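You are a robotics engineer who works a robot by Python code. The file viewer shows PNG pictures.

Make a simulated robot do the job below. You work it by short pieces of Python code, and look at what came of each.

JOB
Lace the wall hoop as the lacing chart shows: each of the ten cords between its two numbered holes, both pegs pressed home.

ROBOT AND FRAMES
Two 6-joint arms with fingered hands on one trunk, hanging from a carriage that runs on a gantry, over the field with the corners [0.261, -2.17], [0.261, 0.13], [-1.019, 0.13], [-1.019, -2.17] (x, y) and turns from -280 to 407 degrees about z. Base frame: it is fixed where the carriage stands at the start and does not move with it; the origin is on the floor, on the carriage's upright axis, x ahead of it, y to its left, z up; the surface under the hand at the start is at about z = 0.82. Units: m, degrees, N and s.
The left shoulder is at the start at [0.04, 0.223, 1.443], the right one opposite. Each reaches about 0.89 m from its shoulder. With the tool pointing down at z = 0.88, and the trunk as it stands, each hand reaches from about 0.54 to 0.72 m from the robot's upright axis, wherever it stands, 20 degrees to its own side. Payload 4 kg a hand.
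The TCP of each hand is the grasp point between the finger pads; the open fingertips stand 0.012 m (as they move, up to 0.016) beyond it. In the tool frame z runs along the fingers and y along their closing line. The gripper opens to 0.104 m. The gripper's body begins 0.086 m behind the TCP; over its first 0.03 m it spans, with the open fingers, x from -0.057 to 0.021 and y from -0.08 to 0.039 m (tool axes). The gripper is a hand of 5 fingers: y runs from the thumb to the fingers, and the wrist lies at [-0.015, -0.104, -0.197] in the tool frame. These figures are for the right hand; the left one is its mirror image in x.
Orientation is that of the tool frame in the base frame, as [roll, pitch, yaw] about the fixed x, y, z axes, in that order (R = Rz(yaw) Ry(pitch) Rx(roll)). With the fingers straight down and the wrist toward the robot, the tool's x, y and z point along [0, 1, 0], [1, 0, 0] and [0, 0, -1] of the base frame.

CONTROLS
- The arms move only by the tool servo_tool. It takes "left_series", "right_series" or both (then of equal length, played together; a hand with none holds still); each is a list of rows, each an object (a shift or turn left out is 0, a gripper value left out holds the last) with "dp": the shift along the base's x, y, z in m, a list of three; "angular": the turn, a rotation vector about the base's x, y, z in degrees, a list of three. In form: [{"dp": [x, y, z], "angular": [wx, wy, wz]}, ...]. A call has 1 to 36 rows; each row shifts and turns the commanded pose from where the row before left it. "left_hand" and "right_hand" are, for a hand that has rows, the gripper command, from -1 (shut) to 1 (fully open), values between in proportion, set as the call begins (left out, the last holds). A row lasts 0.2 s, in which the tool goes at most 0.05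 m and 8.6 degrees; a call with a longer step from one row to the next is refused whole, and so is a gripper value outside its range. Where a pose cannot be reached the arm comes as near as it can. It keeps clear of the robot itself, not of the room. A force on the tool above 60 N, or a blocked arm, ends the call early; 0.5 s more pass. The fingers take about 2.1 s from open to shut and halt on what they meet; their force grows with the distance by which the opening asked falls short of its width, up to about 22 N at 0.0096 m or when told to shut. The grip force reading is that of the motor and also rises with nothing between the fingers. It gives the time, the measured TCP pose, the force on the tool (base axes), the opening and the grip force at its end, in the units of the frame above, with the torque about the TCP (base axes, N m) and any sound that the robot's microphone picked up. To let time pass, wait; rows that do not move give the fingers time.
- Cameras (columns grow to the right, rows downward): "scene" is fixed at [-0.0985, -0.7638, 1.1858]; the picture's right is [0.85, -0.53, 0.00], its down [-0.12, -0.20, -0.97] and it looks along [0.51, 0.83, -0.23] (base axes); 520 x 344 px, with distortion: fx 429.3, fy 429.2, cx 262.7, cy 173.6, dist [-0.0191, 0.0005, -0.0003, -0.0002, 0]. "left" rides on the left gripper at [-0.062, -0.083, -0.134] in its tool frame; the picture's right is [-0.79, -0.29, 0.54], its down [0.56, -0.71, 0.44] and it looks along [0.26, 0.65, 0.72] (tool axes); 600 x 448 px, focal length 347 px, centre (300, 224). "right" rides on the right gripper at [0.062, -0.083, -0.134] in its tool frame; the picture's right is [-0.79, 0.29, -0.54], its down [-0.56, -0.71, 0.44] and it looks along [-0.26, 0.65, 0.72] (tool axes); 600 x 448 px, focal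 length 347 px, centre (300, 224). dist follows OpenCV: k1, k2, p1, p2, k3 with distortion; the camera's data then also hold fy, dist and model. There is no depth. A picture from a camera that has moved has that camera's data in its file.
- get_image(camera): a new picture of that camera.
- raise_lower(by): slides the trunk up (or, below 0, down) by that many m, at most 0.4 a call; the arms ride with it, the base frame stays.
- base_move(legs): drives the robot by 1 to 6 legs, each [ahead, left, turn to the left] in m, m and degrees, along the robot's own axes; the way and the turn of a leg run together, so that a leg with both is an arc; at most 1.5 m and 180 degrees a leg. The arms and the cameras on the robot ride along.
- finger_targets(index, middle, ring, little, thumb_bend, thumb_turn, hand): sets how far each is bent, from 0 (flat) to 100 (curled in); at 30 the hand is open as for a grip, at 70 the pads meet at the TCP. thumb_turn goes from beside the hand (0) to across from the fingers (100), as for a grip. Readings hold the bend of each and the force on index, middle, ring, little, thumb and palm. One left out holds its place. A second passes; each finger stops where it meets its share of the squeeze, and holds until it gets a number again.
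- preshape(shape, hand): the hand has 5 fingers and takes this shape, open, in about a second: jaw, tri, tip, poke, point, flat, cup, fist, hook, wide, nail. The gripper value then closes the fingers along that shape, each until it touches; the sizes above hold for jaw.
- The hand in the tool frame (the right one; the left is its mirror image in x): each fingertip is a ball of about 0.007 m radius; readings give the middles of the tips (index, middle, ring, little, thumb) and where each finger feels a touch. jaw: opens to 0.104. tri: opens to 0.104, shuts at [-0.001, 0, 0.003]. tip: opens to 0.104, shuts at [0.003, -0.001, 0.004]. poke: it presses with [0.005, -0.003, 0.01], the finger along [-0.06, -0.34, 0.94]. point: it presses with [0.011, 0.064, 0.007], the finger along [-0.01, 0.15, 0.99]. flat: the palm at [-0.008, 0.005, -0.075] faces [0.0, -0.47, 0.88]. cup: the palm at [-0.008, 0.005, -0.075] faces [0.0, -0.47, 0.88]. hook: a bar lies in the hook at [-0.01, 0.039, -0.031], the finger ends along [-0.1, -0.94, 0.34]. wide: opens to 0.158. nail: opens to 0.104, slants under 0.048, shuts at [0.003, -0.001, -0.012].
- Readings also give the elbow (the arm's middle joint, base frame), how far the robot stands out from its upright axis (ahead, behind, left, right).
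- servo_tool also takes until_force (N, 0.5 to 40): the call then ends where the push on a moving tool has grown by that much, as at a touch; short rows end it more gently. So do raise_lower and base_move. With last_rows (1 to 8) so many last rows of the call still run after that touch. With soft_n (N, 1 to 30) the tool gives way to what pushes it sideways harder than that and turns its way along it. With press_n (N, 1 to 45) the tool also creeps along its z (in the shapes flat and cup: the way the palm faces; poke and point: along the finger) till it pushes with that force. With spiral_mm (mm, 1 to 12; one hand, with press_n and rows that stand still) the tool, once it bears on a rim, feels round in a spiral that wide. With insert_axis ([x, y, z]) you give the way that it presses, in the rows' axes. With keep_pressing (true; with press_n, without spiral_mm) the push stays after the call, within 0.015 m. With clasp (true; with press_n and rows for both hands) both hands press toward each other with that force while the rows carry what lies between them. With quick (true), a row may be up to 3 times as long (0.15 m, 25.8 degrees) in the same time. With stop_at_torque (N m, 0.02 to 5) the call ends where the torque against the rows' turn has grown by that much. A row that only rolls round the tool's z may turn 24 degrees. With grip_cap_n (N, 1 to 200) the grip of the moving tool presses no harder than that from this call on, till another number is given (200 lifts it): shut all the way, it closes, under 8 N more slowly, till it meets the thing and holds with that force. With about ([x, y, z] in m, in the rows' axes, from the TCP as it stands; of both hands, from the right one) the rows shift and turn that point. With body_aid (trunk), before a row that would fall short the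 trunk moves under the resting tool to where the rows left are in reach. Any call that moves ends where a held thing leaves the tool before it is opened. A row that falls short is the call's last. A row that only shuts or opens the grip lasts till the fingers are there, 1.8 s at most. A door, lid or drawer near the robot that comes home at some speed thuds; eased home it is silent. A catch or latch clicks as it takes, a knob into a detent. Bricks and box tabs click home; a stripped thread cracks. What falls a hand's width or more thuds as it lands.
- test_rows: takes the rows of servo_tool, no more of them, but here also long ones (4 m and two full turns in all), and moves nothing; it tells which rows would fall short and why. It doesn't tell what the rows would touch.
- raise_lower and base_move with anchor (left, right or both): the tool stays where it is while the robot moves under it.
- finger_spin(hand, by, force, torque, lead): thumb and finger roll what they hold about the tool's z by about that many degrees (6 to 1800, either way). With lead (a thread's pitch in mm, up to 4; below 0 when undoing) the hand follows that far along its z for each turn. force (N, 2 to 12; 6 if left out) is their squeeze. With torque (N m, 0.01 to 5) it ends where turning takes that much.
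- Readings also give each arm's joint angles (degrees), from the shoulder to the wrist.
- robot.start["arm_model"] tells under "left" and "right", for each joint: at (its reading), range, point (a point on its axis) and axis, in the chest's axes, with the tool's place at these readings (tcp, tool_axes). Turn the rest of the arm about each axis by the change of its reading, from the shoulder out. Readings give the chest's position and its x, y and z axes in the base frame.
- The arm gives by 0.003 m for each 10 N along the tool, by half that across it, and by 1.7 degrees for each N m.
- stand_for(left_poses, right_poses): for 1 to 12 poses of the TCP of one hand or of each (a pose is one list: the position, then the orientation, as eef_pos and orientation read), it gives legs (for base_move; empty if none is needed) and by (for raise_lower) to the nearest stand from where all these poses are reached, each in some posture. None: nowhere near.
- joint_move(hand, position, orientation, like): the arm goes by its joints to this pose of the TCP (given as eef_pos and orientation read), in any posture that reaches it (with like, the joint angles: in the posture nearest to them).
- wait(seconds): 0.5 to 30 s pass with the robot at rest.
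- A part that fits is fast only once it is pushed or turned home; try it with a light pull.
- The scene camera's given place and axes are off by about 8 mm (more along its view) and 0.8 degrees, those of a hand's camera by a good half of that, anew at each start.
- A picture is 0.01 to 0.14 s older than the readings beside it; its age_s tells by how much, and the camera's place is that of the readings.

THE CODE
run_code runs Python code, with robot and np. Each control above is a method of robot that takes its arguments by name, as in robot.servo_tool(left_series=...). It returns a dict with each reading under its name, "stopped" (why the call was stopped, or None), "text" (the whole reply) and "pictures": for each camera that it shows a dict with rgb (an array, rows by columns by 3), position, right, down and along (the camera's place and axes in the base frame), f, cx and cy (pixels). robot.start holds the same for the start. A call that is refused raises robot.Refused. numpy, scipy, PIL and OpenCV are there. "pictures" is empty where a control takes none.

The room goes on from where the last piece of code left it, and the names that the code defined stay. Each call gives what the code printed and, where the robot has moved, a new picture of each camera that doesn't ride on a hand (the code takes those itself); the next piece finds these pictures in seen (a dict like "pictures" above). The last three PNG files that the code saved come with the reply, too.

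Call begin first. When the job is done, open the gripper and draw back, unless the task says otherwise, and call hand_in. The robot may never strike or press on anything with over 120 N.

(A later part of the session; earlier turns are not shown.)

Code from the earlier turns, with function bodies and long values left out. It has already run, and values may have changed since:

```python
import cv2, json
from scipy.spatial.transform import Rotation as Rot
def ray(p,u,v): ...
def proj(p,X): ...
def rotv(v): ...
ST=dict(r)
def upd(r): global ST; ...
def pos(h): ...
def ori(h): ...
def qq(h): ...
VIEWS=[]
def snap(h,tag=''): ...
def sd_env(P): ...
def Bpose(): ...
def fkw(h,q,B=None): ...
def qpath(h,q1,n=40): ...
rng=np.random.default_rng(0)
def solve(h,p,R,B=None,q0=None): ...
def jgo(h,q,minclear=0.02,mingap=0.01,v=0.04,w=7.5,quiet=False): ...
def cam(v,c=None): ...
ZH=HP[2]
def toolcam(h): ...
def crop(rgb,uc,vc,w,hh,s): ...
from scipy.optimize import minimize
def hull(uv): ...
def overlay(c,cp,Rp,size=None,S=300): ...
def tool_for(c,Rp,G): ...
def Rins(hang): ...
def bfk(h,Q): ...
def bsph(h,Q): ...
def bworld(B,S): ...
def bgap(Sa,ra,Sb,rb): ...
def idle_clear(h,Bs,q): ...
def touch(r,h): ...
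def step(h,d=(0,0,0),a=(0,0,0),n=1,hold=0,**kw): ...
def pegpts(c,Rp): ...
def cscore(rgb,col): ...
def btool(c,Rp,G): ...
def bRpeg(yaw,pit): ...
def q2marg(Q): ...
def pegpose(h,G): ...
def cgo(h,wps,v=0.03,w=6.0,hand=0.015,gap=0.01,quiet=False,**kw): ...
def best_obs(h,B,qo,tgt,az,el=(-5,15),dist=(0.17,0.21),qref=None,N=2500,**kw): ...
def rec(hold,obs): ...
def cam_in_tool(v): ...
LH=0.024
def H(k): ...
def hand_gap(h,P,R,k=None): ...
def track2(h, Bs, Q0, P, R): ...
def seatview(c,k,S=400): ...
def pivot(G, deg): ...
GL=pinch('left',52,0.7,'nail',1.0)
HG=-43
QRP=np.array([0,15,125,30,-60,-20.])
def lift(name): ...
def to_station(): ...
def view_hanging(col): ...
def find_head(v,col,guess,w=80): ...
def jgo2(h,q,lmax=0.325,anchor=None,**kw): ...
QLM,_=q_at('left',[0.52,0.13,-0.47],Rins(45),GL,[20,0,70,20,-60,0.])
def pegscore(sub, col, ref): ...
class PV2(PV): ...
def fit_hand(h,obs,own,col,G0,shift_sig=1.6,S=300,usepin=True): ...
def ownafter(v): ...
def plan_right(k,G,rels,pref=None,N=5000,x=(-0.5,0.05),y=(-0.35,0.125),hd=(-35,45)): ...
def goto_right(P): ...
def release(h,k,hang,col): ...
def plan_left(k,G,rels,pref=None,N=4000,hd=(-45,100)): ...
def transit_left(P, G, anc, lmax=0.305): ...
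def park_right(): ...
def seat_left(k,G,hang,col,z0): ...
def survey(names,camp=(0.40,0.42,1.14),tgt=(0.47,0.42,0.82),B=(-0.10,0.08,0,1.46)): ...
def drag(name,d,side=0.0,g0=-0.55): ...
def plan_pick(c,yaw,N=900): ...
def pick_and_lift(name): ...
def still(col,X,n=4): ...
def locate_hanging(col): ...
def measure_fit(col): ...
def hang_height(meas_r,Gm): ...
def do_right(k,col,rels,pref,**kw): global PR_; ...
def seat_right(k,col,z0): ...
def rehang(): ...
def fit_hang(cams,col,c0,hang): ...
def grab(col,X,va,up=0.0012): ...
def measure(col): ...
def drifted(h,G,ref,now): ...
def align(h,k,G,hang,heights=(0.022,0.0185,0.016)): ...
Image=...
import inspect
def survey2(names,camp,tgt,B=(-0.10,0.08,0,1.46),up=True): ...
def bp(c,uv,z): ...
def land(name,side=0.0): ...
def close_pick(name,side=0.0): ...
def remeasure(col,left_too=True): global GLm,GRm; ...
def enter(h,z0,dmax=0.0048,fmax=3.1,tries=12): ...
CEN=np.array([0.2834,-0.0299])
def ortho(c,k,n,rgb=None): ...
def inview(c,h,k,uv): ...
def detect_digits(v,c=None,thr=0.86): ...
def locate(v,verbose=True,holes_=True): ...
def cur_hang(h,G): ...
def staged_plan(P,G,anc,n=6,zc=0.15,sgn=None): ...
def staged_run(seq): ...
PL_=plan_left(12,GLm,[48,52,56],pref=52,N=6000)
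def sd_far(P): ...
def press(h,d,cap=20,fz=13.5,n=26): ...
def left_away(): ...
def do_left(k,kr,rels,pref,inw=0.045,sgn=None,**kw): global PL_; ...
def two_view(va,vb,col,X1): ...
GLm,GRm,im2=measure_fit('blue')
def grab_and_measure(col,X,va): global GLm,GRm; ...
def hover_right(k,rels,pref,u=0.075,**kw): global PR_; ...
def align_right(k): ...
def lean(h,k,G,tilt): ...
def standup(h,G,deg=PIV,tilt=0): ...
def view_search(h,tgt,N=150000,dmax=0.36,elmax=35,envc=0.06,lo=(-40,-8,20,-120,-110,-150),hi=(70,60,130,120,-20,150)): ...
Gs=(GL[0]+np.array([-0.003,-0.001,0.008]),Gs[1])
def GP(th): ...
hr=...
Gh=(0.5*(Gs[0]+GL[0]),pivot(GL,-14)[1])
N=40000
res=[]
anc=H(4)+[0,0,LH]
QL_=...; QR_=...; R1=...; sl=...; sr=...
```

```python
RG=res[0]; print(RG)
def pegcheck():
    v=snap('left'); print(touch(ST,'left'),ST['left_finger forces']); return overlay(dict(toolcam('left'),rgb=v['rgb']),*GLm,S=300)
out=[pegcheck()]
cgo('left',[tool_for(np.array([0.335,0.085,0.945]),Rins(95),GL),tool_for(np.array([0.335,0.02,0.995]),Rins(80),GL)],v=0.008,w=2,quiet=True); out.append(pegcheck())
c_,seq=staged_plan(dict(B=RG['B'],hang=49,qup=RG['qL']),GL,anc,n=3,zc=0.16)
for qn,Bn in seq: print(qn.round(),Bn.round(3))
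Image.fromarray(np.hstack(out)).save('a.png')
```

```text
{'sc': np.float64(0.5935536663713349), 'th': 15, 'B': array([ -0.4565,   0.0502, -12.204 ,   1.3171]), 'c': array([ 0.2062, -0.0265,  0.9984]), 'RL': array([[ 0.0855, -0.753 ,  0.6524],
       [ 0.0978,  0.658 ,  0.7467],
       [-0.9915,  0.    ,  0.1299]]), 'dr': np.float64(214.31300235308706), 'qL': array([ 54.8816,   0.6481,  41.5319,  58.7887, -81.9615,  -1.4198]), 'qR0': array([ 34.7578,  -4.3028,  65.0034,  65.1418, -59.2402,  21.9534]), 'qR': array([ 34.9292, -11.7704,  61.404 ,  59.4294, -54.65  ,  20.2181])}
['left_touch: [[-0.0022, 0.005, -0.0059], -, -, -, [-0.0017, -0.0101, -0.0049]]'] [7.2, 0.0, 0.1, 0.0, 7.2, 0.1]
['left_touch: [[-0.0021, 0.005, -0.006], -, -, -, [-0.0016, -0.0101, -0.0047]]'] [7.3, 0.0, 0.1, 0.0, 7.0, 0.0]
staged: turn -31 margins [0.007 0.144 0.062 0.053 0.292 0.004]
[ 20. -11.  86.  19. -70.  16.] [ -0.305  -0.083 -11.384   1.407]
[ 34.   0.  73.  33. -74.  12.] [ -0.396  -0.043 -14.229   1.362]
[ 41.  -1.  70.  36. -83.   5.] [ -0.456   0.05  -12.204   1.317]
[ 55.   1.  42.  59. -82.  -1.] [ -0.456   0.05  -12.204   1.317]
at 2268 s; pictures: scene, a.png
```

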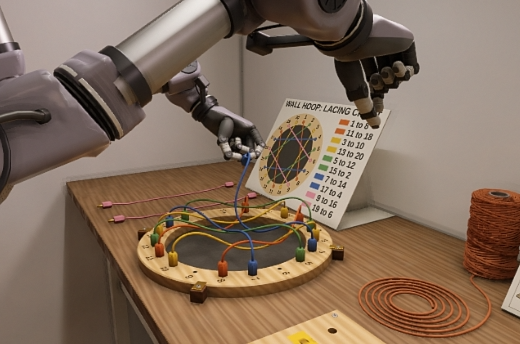

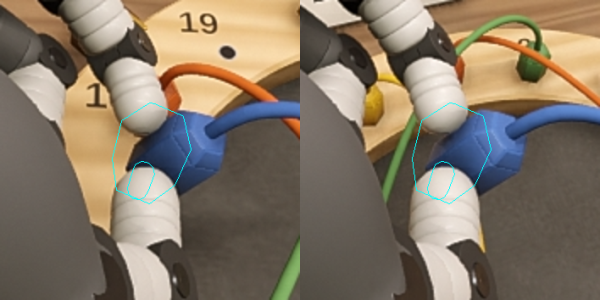

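```python
def staged_plan(P,G,anc,n=6,zc=0.15,sgn=None,lmax=0.285):
    B0=Bpose(); B1=P['B']; h0=cur_hang('left',G); dh=(P['hang']-h0+180)%360-180
    if sgn is not None and np.sign(dh)!=sgn: dh+=360*sgn
    qr=qq('right'); Sr,rr=bsph('right',qr[None])
    def cost(Bs,Qs):
        p,R,_,_=bfk('left',Qs); bk=bworld(Bs,(p+R@(G[0]-0.012*G[1][:,0]))[:,None])[:,0]; S,r=bsph('left',Qs); d=sd_env(bworld(Bs,S))-r
        return np.array([(lmax-np.linalg.norm(bk-anc,axis=1)).min(),d[:,:11].min()-0.04,d[:,11:].min()-0.075,idle_clear('right',Bs,qr).min()-0.04,bgap(S,r,Sr,rr).min()-0.02,q2marg(Qs).min()/1000])
    pF,RF=fkw('left',P['qup'],B1); cF=pF+RF@G[0]; best=None; u=np.linspace(0,1,6)[1:,None]
    for trial in range(120):
        bul=rng.normal(0,1,4)*[0.05,0.05,10,0]*min(1,trial/20); ex=np.exp(rng.normal(0,0.35,2)); c0=np.r_[CEN+0.25*(anc[:2]-CEN)+rng.normal(0,0.025,2),ZH+zc]; seq=[]; B=B0.copy(); q=qq('left'); c=np.full(6,9.)
        for s in range(1,n+1):
            f=s/n; Bn=B0+(B1-B0)*np.array([f,f,f**ex[0],f])+4*f*(1-f)*bul; Bm=0.5*(B+Bn); hg=h0+dh*((s-0.5)/n)**ex[1]
            qn,e=solve('left',*tool_for(c0+(cF-c0)*f**3*0.6,Rins(hg),G),Bm,q)
            if e>1e-3: c[:]=-1; break
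            c=np.minimum(c,cost(np.tile(B,(5,1)),q+(qn-q)*u)); Bx=np.r_[Bn[:2],B[2:]]
            c=np.minimum.reduce([c,cost(B+(Bx-B)*u,np.tile(qn,(5,1))),cost(Bx+(Bn-Bx)*u,np.tile(qn,(5,1)))]); seq.append((qn,Bn)); B,q=Bn,qn
        else:
            c=np.minimum(c,cost(np.tile(B,(5,1)),q+(P['qup']-q)*u)); seq.append((P['qup'],B))
        if best is None or c.min()>best[0].min(): best=(c,seq)
        if best[0].min()>0.0015: break
    print('staged: turn',round(dh),'margins',best[0].round(3)); return best
def staged_run(seq,v=0.025,w=6):
    for qn,Bn in seq:
        jgo('left',qn,v=v,w=w,quiet=True); B=Bpose()
        if np.linalg.norm(Bn[:2]-B[:2])>0.005:
            d=rotv([0,0,-B[2]])[:2,:2]@(Bn[:2]-B[:2]); legs=[[float(d[0]),float(d[1]),0]]
            if abs(Bn[2]-B[2])>0.7: legs.append([0,0,float(Bn[2]-B[2])])
            r=robot.base_move(legs=legs); upd(r)
            if r['stopped']: raise RuntimeError('base stopped: '+str(r['stopped']))
        if abs(Bn[3]-Bpose()[3])>0.006: upd(robot.raise_lower(by=float(Bn[3]-Bpose()[3])))
c_,seq=staged_plan(dict(B=RG['B'],hang=49,qup=RG['qL']),GL,anc,n=4,zc=0.155,lmax=0.268)
if c_.min()>0:
    staged_run(seq,v=0.01,w=2.5); out.append(pegcheck()); Image.fromarray(np.hstack(out)).save('a.png'); print(Bpose(),pegpose('left',Gs)[0])
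```

```text
staged: turn -31 margins [0.008 0.144 0.055 0.053 0.296 0.002]
['left_touch: [[-0.0029, 0.0058, -0.0051], -, -, -, [0.0009, -0.0099, -0.0056]]'] [7.1, 0.0, 0.1, 0.0, 6.9, 0.0]
[ -0.454    0.0498 -12.228    1.3173] [ 0.2067 -0.0281  0.9969]
at 2290 s; pictures: scene, a.png
```

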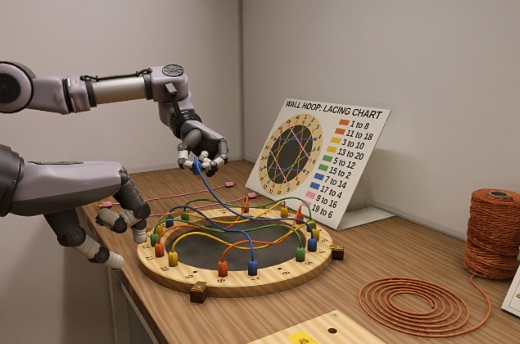

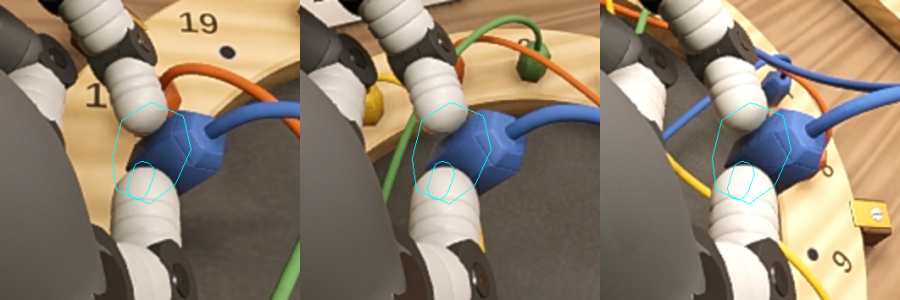

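```python
Gs=(Gs[0],pivot(GL,-33)[1]); c,Rp=pegpose('left',Gs)
RRp=Rp@rotv([-RG['dr'],0,0]); P,R=tool_for(c,RRp,GP(RG['th'])); q,e=solve('right',P-0.08*R[:,2],R,None,RG['qR0']); print(q,e,R[:,2],qpath('right',q)[1:])
u=anc-c; u[2]=0; u/=np.linalg.norm(u); bk=c-0.012*Rp[:,0]; pl=[bk,bk-0.025*Rp[:,0]+0.02*u,bk+0.09*u-[0,0,0.05],anc+[0,0,0.05]]; pl=np.vstack([np.linspace(a,b,6) for a,b in zip(pl[:-1],pl[1:])])
Qp=qpath('right',q,20)[0]; S,r=bsph('right',np.array(Qp)); Sw=bworld(Bpose(),S); print('cord gap',(np.linalg.norm(Sw[:,:,None]-pl,axis=-1).min(2)-r).min(1).round(3))
step('right',hold=3,right_hand=-0.42); jgo('right',q,v=0.015,w=4); o1=rec('left','right')
Image.fromarray(np.hstack([o1['rgb'],overlay(cam_in_tool(o1),*Gs,S=448)])).save('a.png')
```

```text
[ 35.2652  -1.8937  60.3031  75.5261 -57.6922  14.3737] 4.730531111704469e-08 [ 0.1377  0.9872 -0.0811] (array([0.0484, 0.049 ]), np.float64(0.058595653171785174))
cord gap [0.305 0.295 0.285 0.275 0.264 0.253 0.24  0.226 0.213 0.199 0.184 0.169 0.154 0.138 0.123 0.107 0.092 0.076 0.06  0.046]
right jgo None q [ 35.5  -1.8  59.9  75.5 -57.7  14.2] dq 0.4 t 2297.2
at 2298 s; pictures: scene, a.png
```

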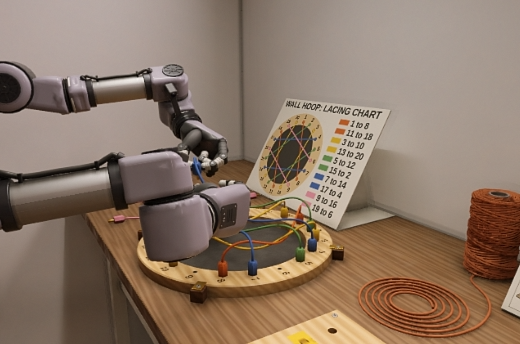

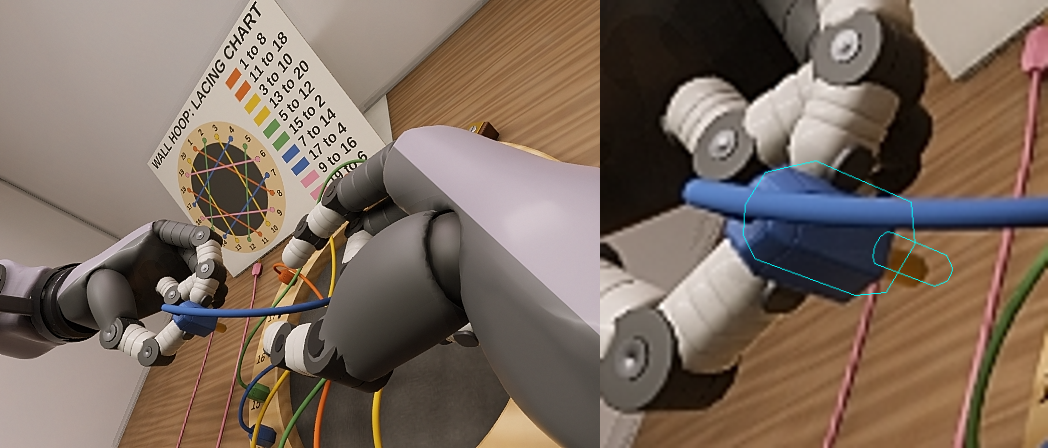

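```python
vl=snap('left'); cl=cam(vl); cr=cam(o1); sl_=cscore(vl['rgb'],'blue'); sr_=cscore(o1['rgb'],'blue'); imL=vl['rgb'].copy(); CORD=[]
for u_ in range(170,330,15):
    col_=sr_[295:325,u_]; w_=295+np.argmax(cv2.GaussianBlur(col_[:,None].astype(np.float32),(1,7),0))
    o_,d_=ray(cr,u_,w_); ts=np.linspace(0.08,0.32,240); P_=o_+ts[:,None]*d_; uv=proj(cl,P_); ok=(uv[:,0]>325)&(uv[:,0]<599)&(uv[:,1]>0)&(uv[:,1]<447)
    s_=np.zeros(len(ts)); s_[ok]=sl_[uv[ok,1].astype(int),uv[ok,0].astype(int)]>0.5
    if s_.any():
        idx=np.where(s_)[0]; gr=np.split(idx,np.where(np.diff(idx)>1)[0]+1)
        print(u_,w_,[(P_[int(g.mean())].round(3).tolist(),((P_[int(g.mean())]-pos('right'))@ori('right')).round(3).tolist()) for g in gr])
print('peg',c)
Image.fromarray(cv2.resize(imL,None,fx=1.6,fy=1.6)).save('a.png')
```

```text
170 307 [([0.194, -0.048, 1.021], [0.044, -0.017, 0.055]), ([0.205, -0.027, 1.016], [0.042, -0.009, 0.077])]
185 304 [([0.197, -0.052, 1.015], [0.038, -0.013, 0.052])]
200 307 [([0.194, -0.061, 1.01], [0.032, -0.014, 0.043]), ([0.206, -0.04, 1.002], [0.028, -0.004, 0.066])]
215 311 [([0.193, -0.066, 1.003], [0.025, -0.013, 0.039]), ([0.204, -0.047, 0.995], [0.02, -0.004, 0.06])]
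230 313 [([0.193, -0.071, 0.997], [0.019, -0.012, 0.034]), ([0.204, -0.053, 0.988], [0.013, -0.003, 0.054])]
245 312 [([0.192, -0.08, 0.993], [0.014, -0.011, 0.025]), ([0.205, -0.059, 0.982], [0.007, -0.0, 0.049])]
260 312 [([0.186, -0.095, 0.992], [0.012, -0.015, 0.01]), ([0.191, -0.087, 0.988], [0.009, -0.01, 0.019]), ([0.197, -0.078, 0.983], [0.005, -0.005, 0.029]), ([0.205, -0.065, 0.976], [0.0, 0.002, 0.043])]
275 310 [([0.193, -0.092, 0.983], [0.003, -0.007, 0.015]), ([0.208, -0.071, 0.969], [-0.006, 0.006, 0.039])]
290 308 [([0.196, -0.095, 0.976], [-0.003, -0.003, 0.012])]
305 306 [([0.198, -0.1, 0.97], [-0.009, 0.0, 0.008])]
320 303 [([0.203, -0.102, 0.962], [-0.016, 0.006, 0.007])]
peg [ 0.2067 -0.0281  0.9969]
at 2298 s; pictures: a.png
```

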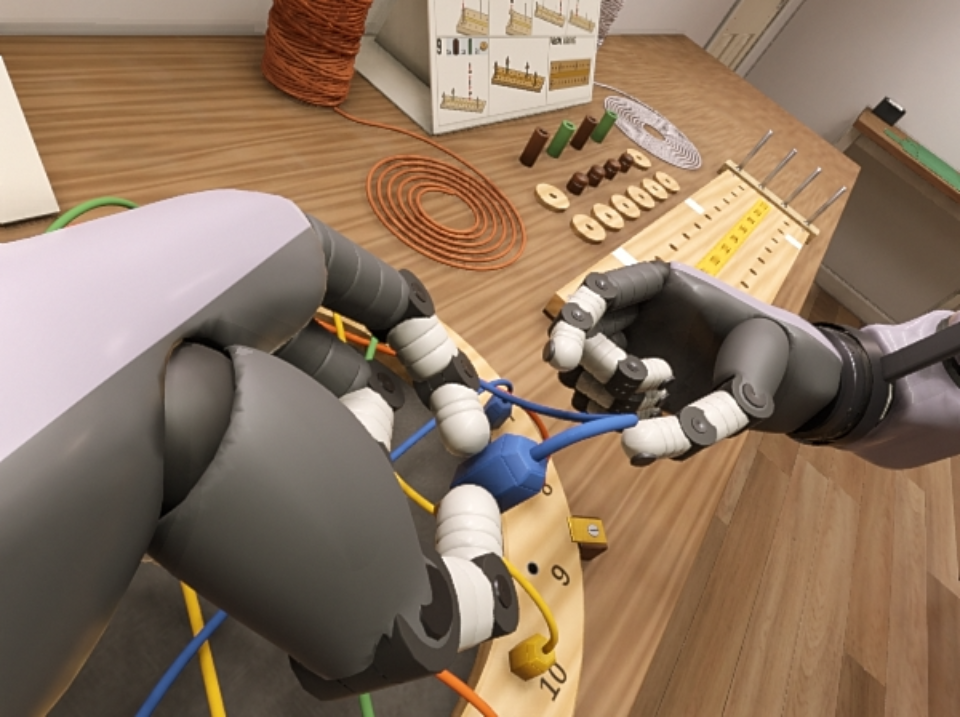

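```python
step('right',-0.03*ori('right')[:,2],n=3)
tgt=pegpose('left',Gs)[0]
try:
    q=best_obs('right',Bpose(),qq('left'),tgt,az=(180,222),el=(-8,15),dist=(0.19,0.26),N=6000); print(qpath('right',q)[1:])
    Qp=qpath('right',q,20)[0]; S,r=bsph('right',np.array(Qp)); Sw=bworld(Bpose(),S); pl=np.array([[0.194,-0.048,1.021],[0.193,-0.066,1.003],[0.192,-0.08,0.993],[0.196,-0.095,0.976],[0.203,-0.102,0.962],[0.23,-0.115,0.94]])
    print('cord gap',(np.linalg.norm(Sw[:,:,None]-pl,axis=-1).min(2)-r).min(1).round(3))
except Exception as e: print(e)
Gs2,im=fit_hand('left',[o1],vl,'blue',Gs,S=448); Image.fromarray(im).save('a.png'); print(Gs2,'pivot vs GL',np.degrees(np.arctan2(Gs2[1][:,0]@GL[1][:,2],Gs2[1][:,0]@GL[1][:,0])))
```

```text
right [ 33.  -5.  60.  81. -52. -37.] 1.02 222.0 4.0 0.195 [213. 207.]
(array([0.04  , 0.0655]), np.float64(0.03922383368432595))
cord gap [0.034 0.03  0.027 0.024 0.02  0.016 0.013 0.01  0.007 0.005 0.004 0.004 0.005 0.007 0.009 0.008 0.006 0.004 0.003 0.002]
left in hand: d [-2.4  3.  -1.6] tip [-2.4  3.5 -0.4] tilt [-2.5  1.1] roll 67 shifts [-0.8 -3.3] score [8.5, 5.8]
(array([-0.0089, -0.0044, -0.0035]), array([[ 0.9498,  0.1369,  0.2814],
       [ 0.1327, -0.9906,  0.0341],
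       [ 0.2834,  0.0049, -0.959 ]])) pivot vs GL 35.54871352557697
at 2299 s; pictures: scene, a.png
```

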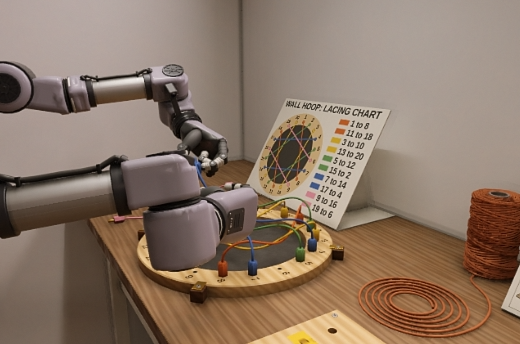

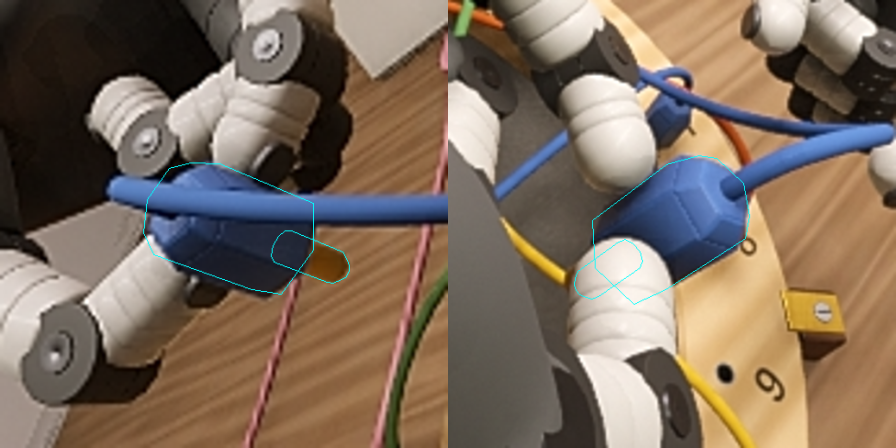

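```python
Gs=Gs2; vref=snap('left')
q,e=solve('right',pos('right')-0.03*ori('right')[:,2],ori('right'),None,qq('right')); jgo('right',q,quiet=True); jgo('right',QRP,quiet=True)
Gup=pivot(GL,8)
P,R=tool_for(H(17)+[0.006,-0.06,0.125],Rins(PL_['hang']),Gup); q,e=solve('left',P,R,PL_['B'],PL_['qup']); print(q,e)
c_,seq=staged_plan(dict(PL_,qup=q),Gup,anc,n=4,zc=0.15,lmax=0.272)
out=[pegcheck()]
if c_.min()>0:
    staged_run(seq,v=0.01,w=2.5); out.append(pegcheck()); print(Bpose(),pegpose('left',Gs)[0])
Image.fromarray(np.hstack(out)).save('a.png')
```

```text
[  2.3365  -7.4586  98.9292   6.6892 -61.5838  26.2003] 9.629320017212349e-06
staged: turn 48 margins [0.003 0.138 0.036 0.035 0.306 0.002]
['left_touch: [[-0.0028, 0.0054, -0.0045], -, -, -, [-0.0002, -0.0114, -0.0042]]'] [6.8, 0.0, 0.0, 0.0, 6.8, 0.0]
['left_touch: [[-0.0021, 0.0058, -0.005], -, -, -, [-0.002, -0.0109, -0.005]]'] [8.1, 0.0, 0.0, 0.0, 8.1, 0.0]
[-0.1877 -0.0693 -4.0942  1.4513] [0.3367 0.0516 0.9631]
at 2328 s; pictures: scene, a.png
```

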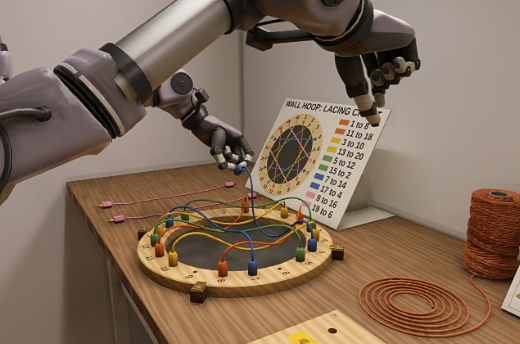

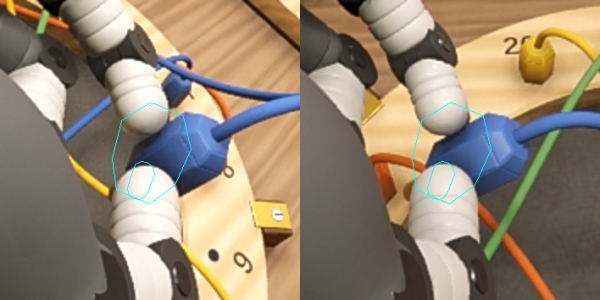

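```python
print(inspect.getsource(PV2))
CP=np.array([-0.0015,-0.0025,-0.0052])
def gswivel(G,deg):
    Rr=rotv(G[1][:,1]*deg); return CP+Rr@(G[0]-CP),Rr@G[1]
def fit_swivel(v,G,col='blue',rng_=(-25,45),show=False):
    tc=dict(toolcam('left'),rgb=v['rgb']); t=v['tips']; di=np.array([0,0.014,-0.007]); dt=np.array([0,-0.021,-0.004])
    occl=[(t[0]+di*s,0.0072+0.001*s) for s in (0,0.5,1)]+[(t[4]+dt*s,0.0085+0.002*s) for s in (0,0.33,0.66,1)]
    pv=PV2(tc,col,*G,occl); pv.sp*=0; A=np.arange(rng_[0],rng_[1],1.0); best=[]
    for a in A:
        c,R=gswivel(G,a); best.append(max((pv.score(c+R[:,1]*s,R@rotv([ro,0,0]),0.5),ro,s) for ro in (30,40,50,60,70,80) for s in (-0.0007,0,0.0007)))
    i=int(np.argmax([b[0] for b in best])); c,R=gswivel(G,A[i]); 
    return A[i],best[i],overlay(tc,c+R[:,1]*best[i][2],R@rotv([best[i][1],0,0]),S=400)
out=[]
for v_ in (VIEWS[381],vl,vref,snap('left')):
    a,b,im=fit_swivel(v_,Gs,rng_=(-20,20)); print(a,b); out.append(im)
Image.fromarray(np.hstack(out)).save('a.png')
```

```text
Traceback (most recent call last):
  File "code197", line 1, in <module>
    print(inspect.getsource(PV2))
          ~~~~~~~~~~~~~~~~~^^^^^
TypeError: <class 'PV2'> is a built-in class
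at 2328 s; pictures: none, as the robot has not moved
```

```python
CP=np.array([-0.0015,-0.0025,-0.0052])
def gswivel(G,deg):
    Rr=rotv(G[1][:,1]*deg); return CP+Rr@(G[0]-CP),Rr@G[1]
def fit_swivel(v,G,col='blue',rng_=(-25,45)):
    tc=dict(toolcam('left'),rgb=v['rgb']); t=v['tips']; di=np.array([0,0.014,-0.007]); dt=np.array([0,-0.021,-0.004])
    occl=[(t[0]+di*s,0.0072+0.001*s) for s in (0,0.5,1)]+[(t[4]+dt*s,0.0085+0.002*s) for s in (0,0.33,0.66,1)]
    pv=PV2(tc,col,*G,occl); pv.sp*=0; A=np.arange(rng_[0],rng_[1],1.5); best=[]
    for a in A:
        c,R=gswivel(G,a); best.append(max((round(float(pv.score(c+R[:,1]*s,R@rotv([ro,0,0]),0.5)),2),ro,s) for ro in (30,40,50,60,70,80) for s in (-0.0007,0,0.0007)))
    i=int(np.argmax([b[0] for b in best])); c,R=gswivel(G,A[i])
    return A[i],best[i],overlay(tc,c+R[:,1]*best[i][2],R@rotv([best[i][1],0,0]),S=400)
out=[]
for v_ in (VIEWS[381],vl,vref,snap('left')):
    a,b,im=fit_swivel(v_,Gs,rng_=(-21,21)); print(a,b); out.append(im)
Image.fromarray(np.hstack(out)).save('a.png')
```

```text
10.5 (5.7, 50, 0.0007)
6.0 (5.88, 60, 0.0007)
6.0 (5.87, 60, 0.0007)
-4.5 (6.54, 70, 0)
at 2328 s; pictures: a.png
```

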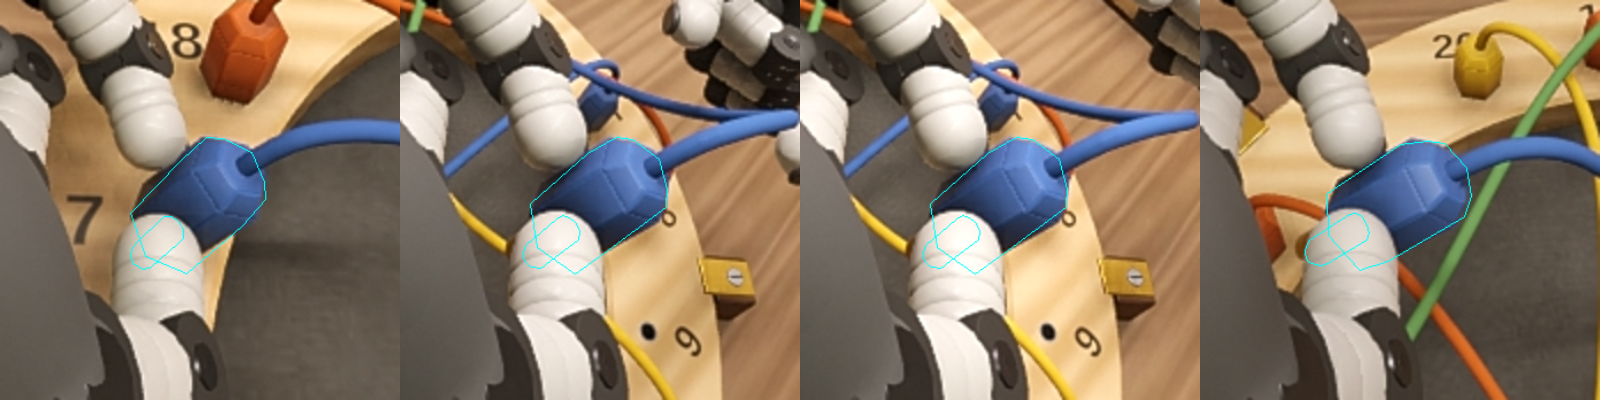

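```python
Gc=gswivel(Gs,-6); hang=PL_['hang']; Gh3=pivot(GL,2)
Rh=tool_for(H(17),Rins(hang),Gh3)[1]; tipT=lambda G:G[0]+0.026*G[1][:,0]
def pose_tip(G,up,out=0.0,R_=None):
    R_=Rh if R_ is None else R_; hv=Rins(hang)[:,2]; return H(17)+[0,0,up]+out*hv-R_@tipT(G),R_
for up in (0.02,0,-0.003): print(up,(np.array(hand_gap('left',*pose_tip(Gc,up),17))*1000).round(1))
print('axis',(Rh@Gc[1][:,0]).round(3),'back leash',np.linalg.norm(pose_tip(Gc,0.07)[0]+Rh@(Gc[0]-0.012*Gc[1][:,0])-anc))
cgo('left',[pose_tip(Gc,0.075),pose_tip(Gc,0.02)],v=0.008,w=2,hand=0.004,quiet=True); step('left',hold=2)
v=snap('left'); a,b,im=fit_swivel(v,Gs,rng_=(-21,21)); print(a,b); p,R,cc,n=locate(v)
uv=proj(toolcam('left'),tipT(Gc)); print(uv,proj(cc,H(17)))
z_,f_,_=crop(v['rgb'],290,300,80,80,9); 
for P_ in pegpts(*Gc): cv2.polylines(z_,[np.round(f_(hull(proj(toolcam('left'),P_)))).astype(np.int32)],True,(0,255,255),1)
Image.fromarray(np.hstack([cv2.resize(v['rgb'],(964,720)),z_])).save('a.png')
```

```text
0.02 [ 24.8  15.  146.9]
0 [  4.9   8.2 137. ]
-0.003 [  1.9   8.2 135.5]
axis [-0.103  0.681 -0.725] back leash 0.26902245872931696
-7.5 (6.53, 70, 0.0007)
locate left [19] [19] med px 0.12 vs reading mm [-0.4  0.5 -0.7]
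[273.3362 321.6323] [276.0079 334.055 ]
at 2334 s; pictures: scene, a.png
```

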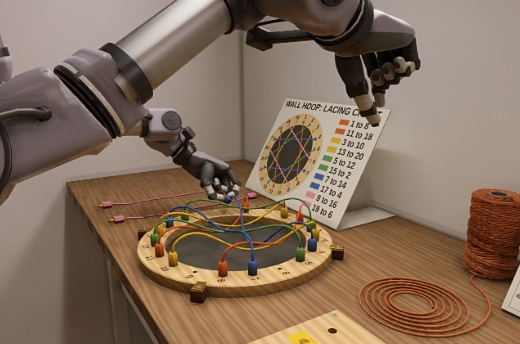

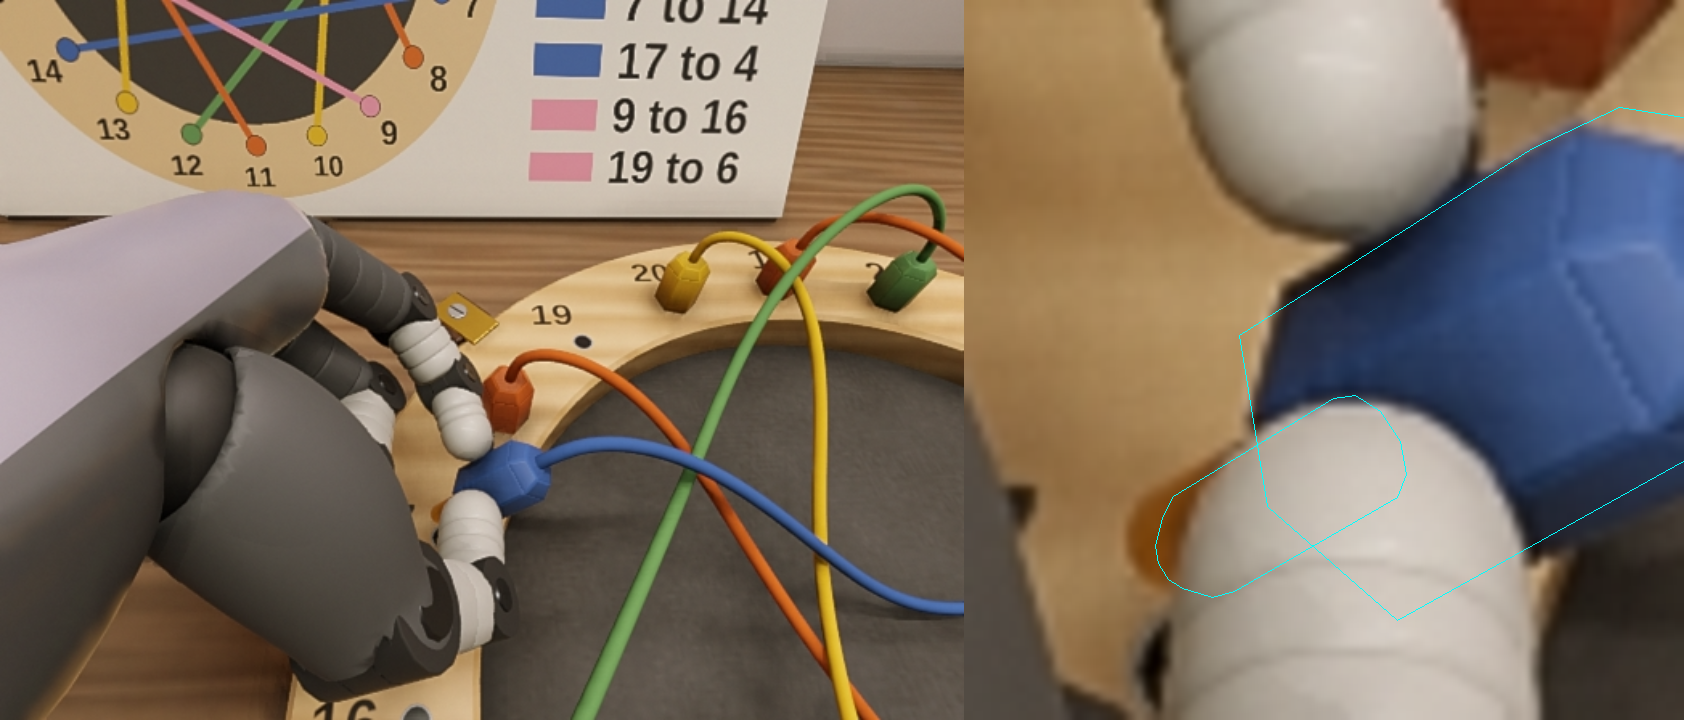

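```python
tcL=toolcam('left'); ballT=lambda G:G[0]+0.023*G[1][:,0]
A=np.arange(-20,5,0.25); errs=[np.linalg.norm(proj(tcL,ballT(gswivel(Gs,a)))-[273.9,318.4]) for a in A]; a=A[np.argmin(errs)]; Gc=gswivel(Gs,a); uvb=proj(tcL,ballT(Gc)); print(a,uvb)
o_,d_=ray(tcL,273.9,318.4); bT=o_+d_*((ballT(Gc)-o_)@d_); print(bT,ballT(Gc),'tilt',np.degrees(np.arccos(-(ori('left')@Gc[1])[2,0])))
def zoomL(v,cc=None,S=400):
    z_,f_,_=crop(v['rgb'],290,305,80,80,5)
    cv2.circle(z_,tuple(int(x) for x in np.round(f_(np.array([[273.9,318.4]]))[0])),32,(0,255,255),1)
    if cc is not None:
        a=np.linspace(0,2*np.pi,24); cv2.polylines(z_,[np.round(f_(proj(cc,H(17)+0.0035*np.c_[np.cos(a),np.sin(a),0*a]))).astype(np.int32)],True,(0,255,0),1)
    return z_
out=[]; hv=Rins(hang)[:,2]
for hgt in (0.010,0.006,0.0045):
    p,R,cc,n=locate(v,False); e=p+R@bT-H(17); step('left',[-e[0],-e[1],hgt-e[2]],n=2,hold=2); v=snap('left'); p,R,cc,n=locate(v,False); e=p+R@bT-H(17)
    print((e*1000).round(1),n,ST['left_mean force'],ST['left_finger forces']); out.append(zoomL(v,cc))
Image.fromarray(np.hstack(out)).save('a.png')
```

```text
-13.25 [273.8625 318.6462]
[ 0.0144 -0.001  -0.0005] [ 0.0145 -0.0011 -0.0005] tilt 50.50270591036664
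[-0.2 -0.   9.7] 2 [0.29, -0.1, 0.29] [8.5, 0.0, 0.0, 0.0, 8.5, 0.0]
[ 0.1 -0.   6.1] 2 [0.4, 0.2, -0.18] [8.5, 0.1, 0.0, 0.0, 8.5, 0.0]
[-0.1  0.   4.7] 2 [-0.57, -0.02, -0.17] [8.6, 0.1, 0.0, 0.0, 8.5, 0.1]
at 2337 s; pictures: scene, a.png
```

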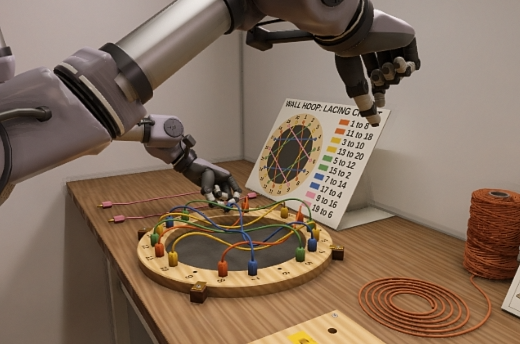

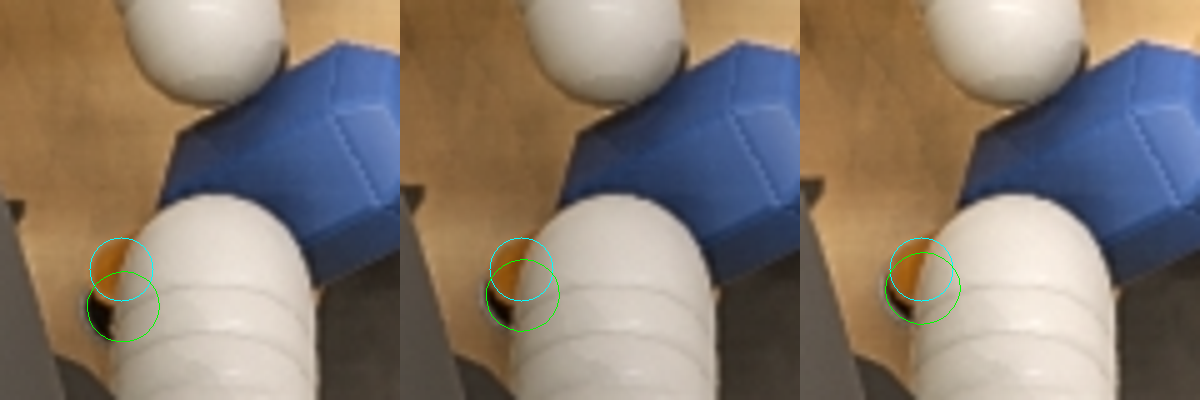

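```python
out=[]
for i in range(5):
    r=step('left',[0,0,-0.001]+(0.0003*hv if i==0 else 0),hold=3); v=snap('left'); p,R,cc,n=locate(v,False); e=p+R@bT-H(17); F=np.array(r['left_mean force'])
    print((e*1000).round(1),n,F,r['left_finger forces']); out.append(zoomL(v,cc))
    if F[2]>1.2 or e[2]<0.0004: break
Image.fromarray(np.hstack(out)).save('a.png')
```

```text
[-0.2  0.1  3.8] 2 [0.18 0.07 0.15] [8.5, 0.1, 0.1, 0.0, 8.5, 0.0]
Traceback (most recent call last):
  File "code201", line 3, in <module>
    r=step('left',[0,0,-0.001]+(0.0003*hv if i==0 else 0),hold=3); v=snap('left'); p,R,cc,n=locate(v,False); e=p+R@bT-H(17); F=np.array(r['left_mean force'])
                  ~~~~~~~~~~~~^^~~~~~~~~~~~~~~~~~~~~~~~~~
TypeError: can only concatenate list (not "int") to list
at 2338 s; pictures: scene
```

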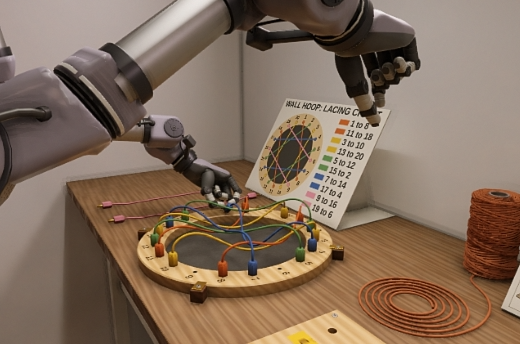

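```python
for i in range(4):
    r=step('left',[-0.5*e[0],0,-0.001],hold=3); v=snap('left'); p,R,cc,n=locate(v,False); e=p+R@bT-H(17); F=np.array(r['left_mean force'])
    print((e*1000).round(1),n,F,r['left_finger forces']); out.append(zoomL(v,cc))
    if F[2]>1.2 or e[2]<0.0004: break
Image.fromarray(np.hstack(out)).save('a.png')
```

```text
[-0.1  0.   2.6] 2 [ 0.15 -0.16  0.  ] [8.5, 0.1, 0.0, 0.1, 8.5, 0.0]
[-0.6  0.   2. ] 2 [-0.46  0.17  1.19] [8.4, 0.0, 0.0, 0.0, 9.0, 0.0]
[-0.1 -0.1  1.6] 2 [-2.64 -0.44  3.48] [15.2, 0.0, 0.0, 0.0, 18.6, 0.0]
at 2340 s; pictures: scene, a.png
```

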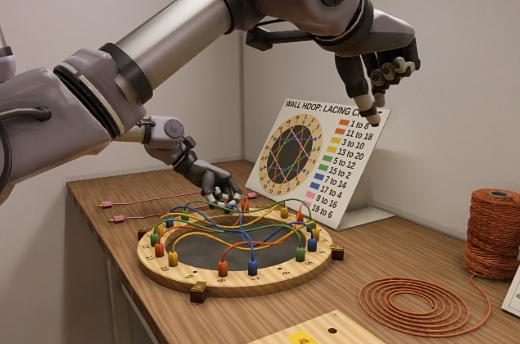

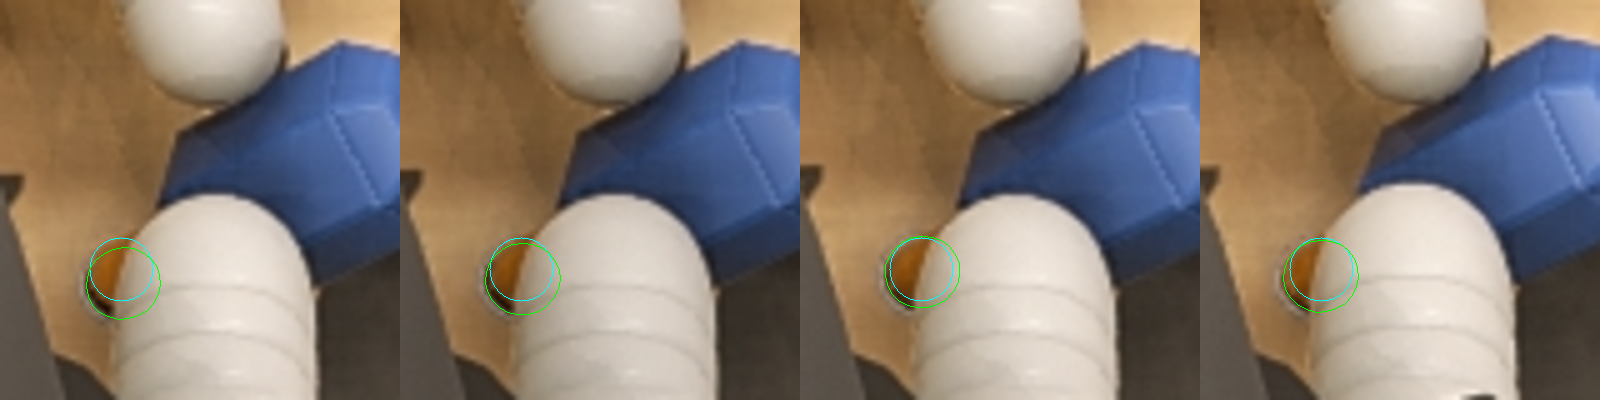

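```python
r=step('left',[-0.0007,0,0.0005],hold=3,left_hand=-1,grip_cap_n=8); F=np.array(r['left_mean force']); print(F,r['left_finger forces'],touch(r,'left'))
out=[zoomL(snap('left'))]
Rw=ori('left'); axw=Rw@Gc[1][:,1]; axw[2]=0; axw/=np.linalg.norm(axw); rv=Rw@(CP-bT); al0=49.0
print('lever',rv.round(4),'after',(rotv(axw*al0)@rv).round(4),'axis after',(rotv(axw*al0)@Rw@Gc[1][:,0]).round(2))
dep=lambda al:float(np.clip(0.85*(4-3/np.cos(np.radians(al)))/np.tan(np.radians(max(al,3))),0,4.5))/1000
state=dict(al=al0)
def swing(to,da=4.0):
    global F
    while state['al']>to+0.1:
        a0=state['al']; a1=max(to,a0-da); d=(rotv(axw*(al0-a1))-rotv(axw*(al0-a0)))@rv; d[2]-=dep(a1)-dep(a0)
        d[:2]+=np.clip(F[:2]*0.0002,-0.0004,0.0004)*(np.linalg.norm(F[:2])>1.0); d[2]+=np.clip((F[2]-(1.2 if a1>12 else 2.0))*0.00025,-0.0003,0.0006)
        r=step('left',d,hold=3); F=np.array(r['left_mean force']); state['al']=a1; print(a1,(d*1000).round(1),F,r['left_finger forces'][::4])
        if np.linalg.norm(F)>5: print('too much'); break
swing(37); v=snap('left'); out.append(zoomL(v,locate(v,False)[2]))
Image.fromarray(np.hstack(out)).save('a.png')
```

```text
[-1.68 -1.28  3.28] [8.5, 0.0, 0.1, 0.1, 10.7, 0.0] ['left_touch: [[-0.0021, 0.0061, -0.0038], -, -, -, [0.0015, -0.0089, -0.0063]]']
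lever [ 0.0023 -0.0099  0.0132] after [0.0005 0.0034 0.0163] axis after [-0.01  0.03 -1.  ]
45.0 [-0.5  0.7  1.2] [-0.04 -0.21  0.18] [4.0, 4.2]
41.0 [-0.1  1.   0.3] [ 0.11 -0.76  0.88] [3.9, 3.9]
37 [-0.1  1.   0.2] [ 0.51 -0.59  0.44] [4.6, 3.7]
at 2344 s; pictures: scene, a.png
```

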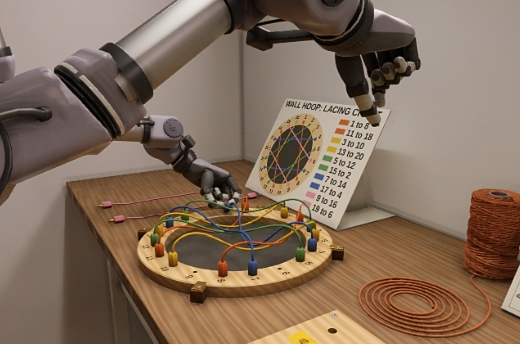

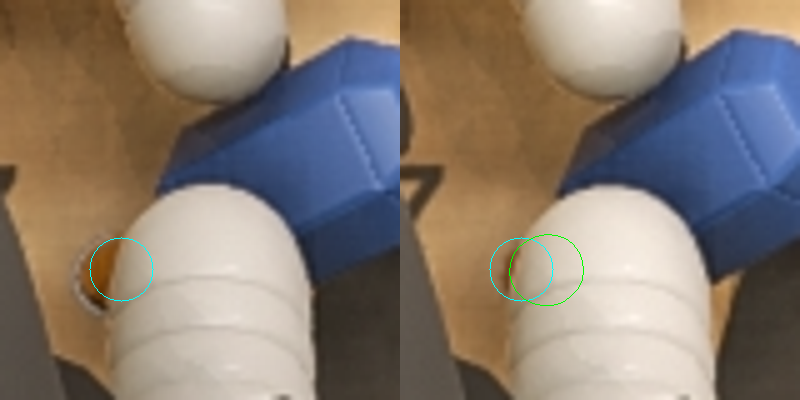

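```python
out=[]
for to in (25,13,1):
    swing(to); v=snap('left'); p,R,cc,n=locate(v,False); out.append(seatview(cc,17,400))
print(touch(ST,'left'),'contact point over hole',((p+R@CP-H(17))*1000).round(1))
Image.fromarray(np.hstack(out)).save('a.png')
```

```text
33.0 [-0.1  1.1 -0. ] [ 0.64 -1.19  0.99] [4.8, 3.7]
29.0 [-0.   0.8  0. ] [ 0.35 -1.5   1.38] [3.8, 3.6]
25 [-0.1  0.8 -0. ] [-0.43 -0.52  0.74] [3.6, 4.3]
21.0 [-0.1  1.1 -0.4] [-0.26 -0.86  1.2 ] [4.2, 4.1]
17.0 [-0.2  1.1 -0.5] [-0.1  -0.07  0.92] [3.4, 3.5]
13 [-0.2  1.1 -1. ] [ 0.11 -0.84  1.37] [3.7, 3.6]
9.0 [-0.2  1.1 -1.3] [-0.26 -0.01  1.89] [4.9, 5.1]
5.0 [-0.2  1.1 -0.1] [-0.49  0.28  1.7 ] [5.0, 4.7]
1 [-0.2  1.1 -0.2] [-0.28  0.03  0.92] [4.6, 4.6]
['left_touch: [[-0.0083, 0.0048, -0.0049], -, -, -, [-0.0042, -0.0097, -0.0039]]'] contact point over hole [ 0.8  2.2 12.9]
at 2354 s; pictures: scene, a.png
```

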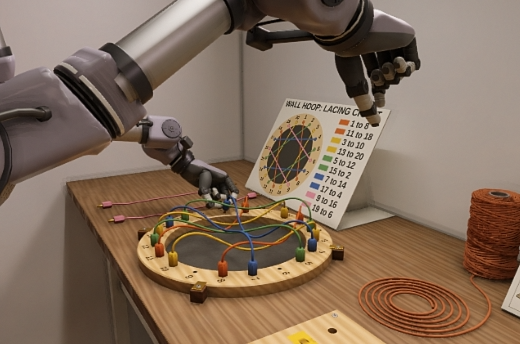

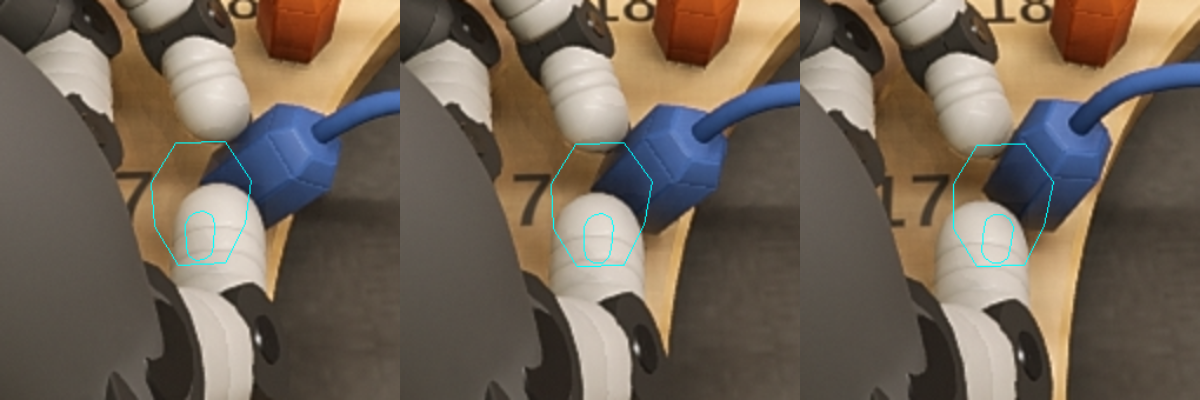

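```python
def occl_of(v,p,R):
    t=v['tips']; di=np.array([0,0.014,-0.007]); dt=np.array([0,-0.021,-0.004])
    return [(p+R@(t[0]+di*s),0.0072+0.001*s) for s in (0,0.5,1)]+[(p+R@(t[4]+dt*s),0.0085+0.002*s) for s in (0,0.33,0.66,1)]
def fit_inhole(v,k,hang,col,x0=(20,0,5,40)):
    p,R,cc,n=locate(v,False); R0=Rins(hang)
    def pose(x):
        Rp=rotv(R0[:,1]*-x[0]+R0[:,2]*x[1])@R0; return H(k)+Rp[:,0]*(x[2]/1000-0.026),Rp@rotv([x[3],0,0])
    pv=PV2(dict(cc,rgb=v['rgb']),col,*pose(x0),occl_of(v,p,R)); pv.sp*=0; best=None
    for ro in (10,30,50):
        o=minimize(lambda x:-pv.score(*pose(x),0.5)+0.01*(x[2]-x0[2])**2,np.r_[x0[:3],ro],method='Nelder-Mead',options=dict(initial_simplex=np.vstack([np.r_[x0[:3],ro],np.r_[x0[:3],ro]+np.diag([5,4,2,10])]),maxfev=300))
        if best is None or o.fun<best.fun: best=o
    c,Rp=pose(best.x); print('lean in/side, depth, roll',best.x.round(1),round(-best.fun,1)); tw=p+v['tips'][[0,4]]@R.T
    Rn=rotv(R0[:,1]*-best.x[0]+R0[:,2]*best.x[1])@R0; print('tips in peg frame (axis,side,out)',((tw-c)@Rn*1000).round(1))
    return c,Rn,best.x,overlay(dict(cc,rgb=v['rgb']),c,Rp,S=700),(p,R)
print((rotv(Rins(hang)[:,1]*-20)@Rins(hang))[:,0])
c_,Rn,x_,im,_=fit_inhole(v,17,hang,'blue')
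s=seen['scene']['rgb']; Image.fromarray(np.hstack([im,cv2.resize(s[170:230,195:255],(700,700),interpolation=cv2.INTER_CUBIC)])).save('a.png'); print(ST['left_fingertips'][0],ST['left_fingertips'][4])
```

```text
[-0.0417  0.3395 -0.9397]
lean in/side, depth, roll [ 24.8   8.4   5.3 -20.4] 4.8
tips in peg frame (axis,side,out) [[  2.3 -11.3  10.6]
 [  8.4  13.5  13. ]]
[-0.0072, 0.0098, -0.0106] [0.0005, -0.0146, -0.0119]
at 2354 s; pictures: a.png
```

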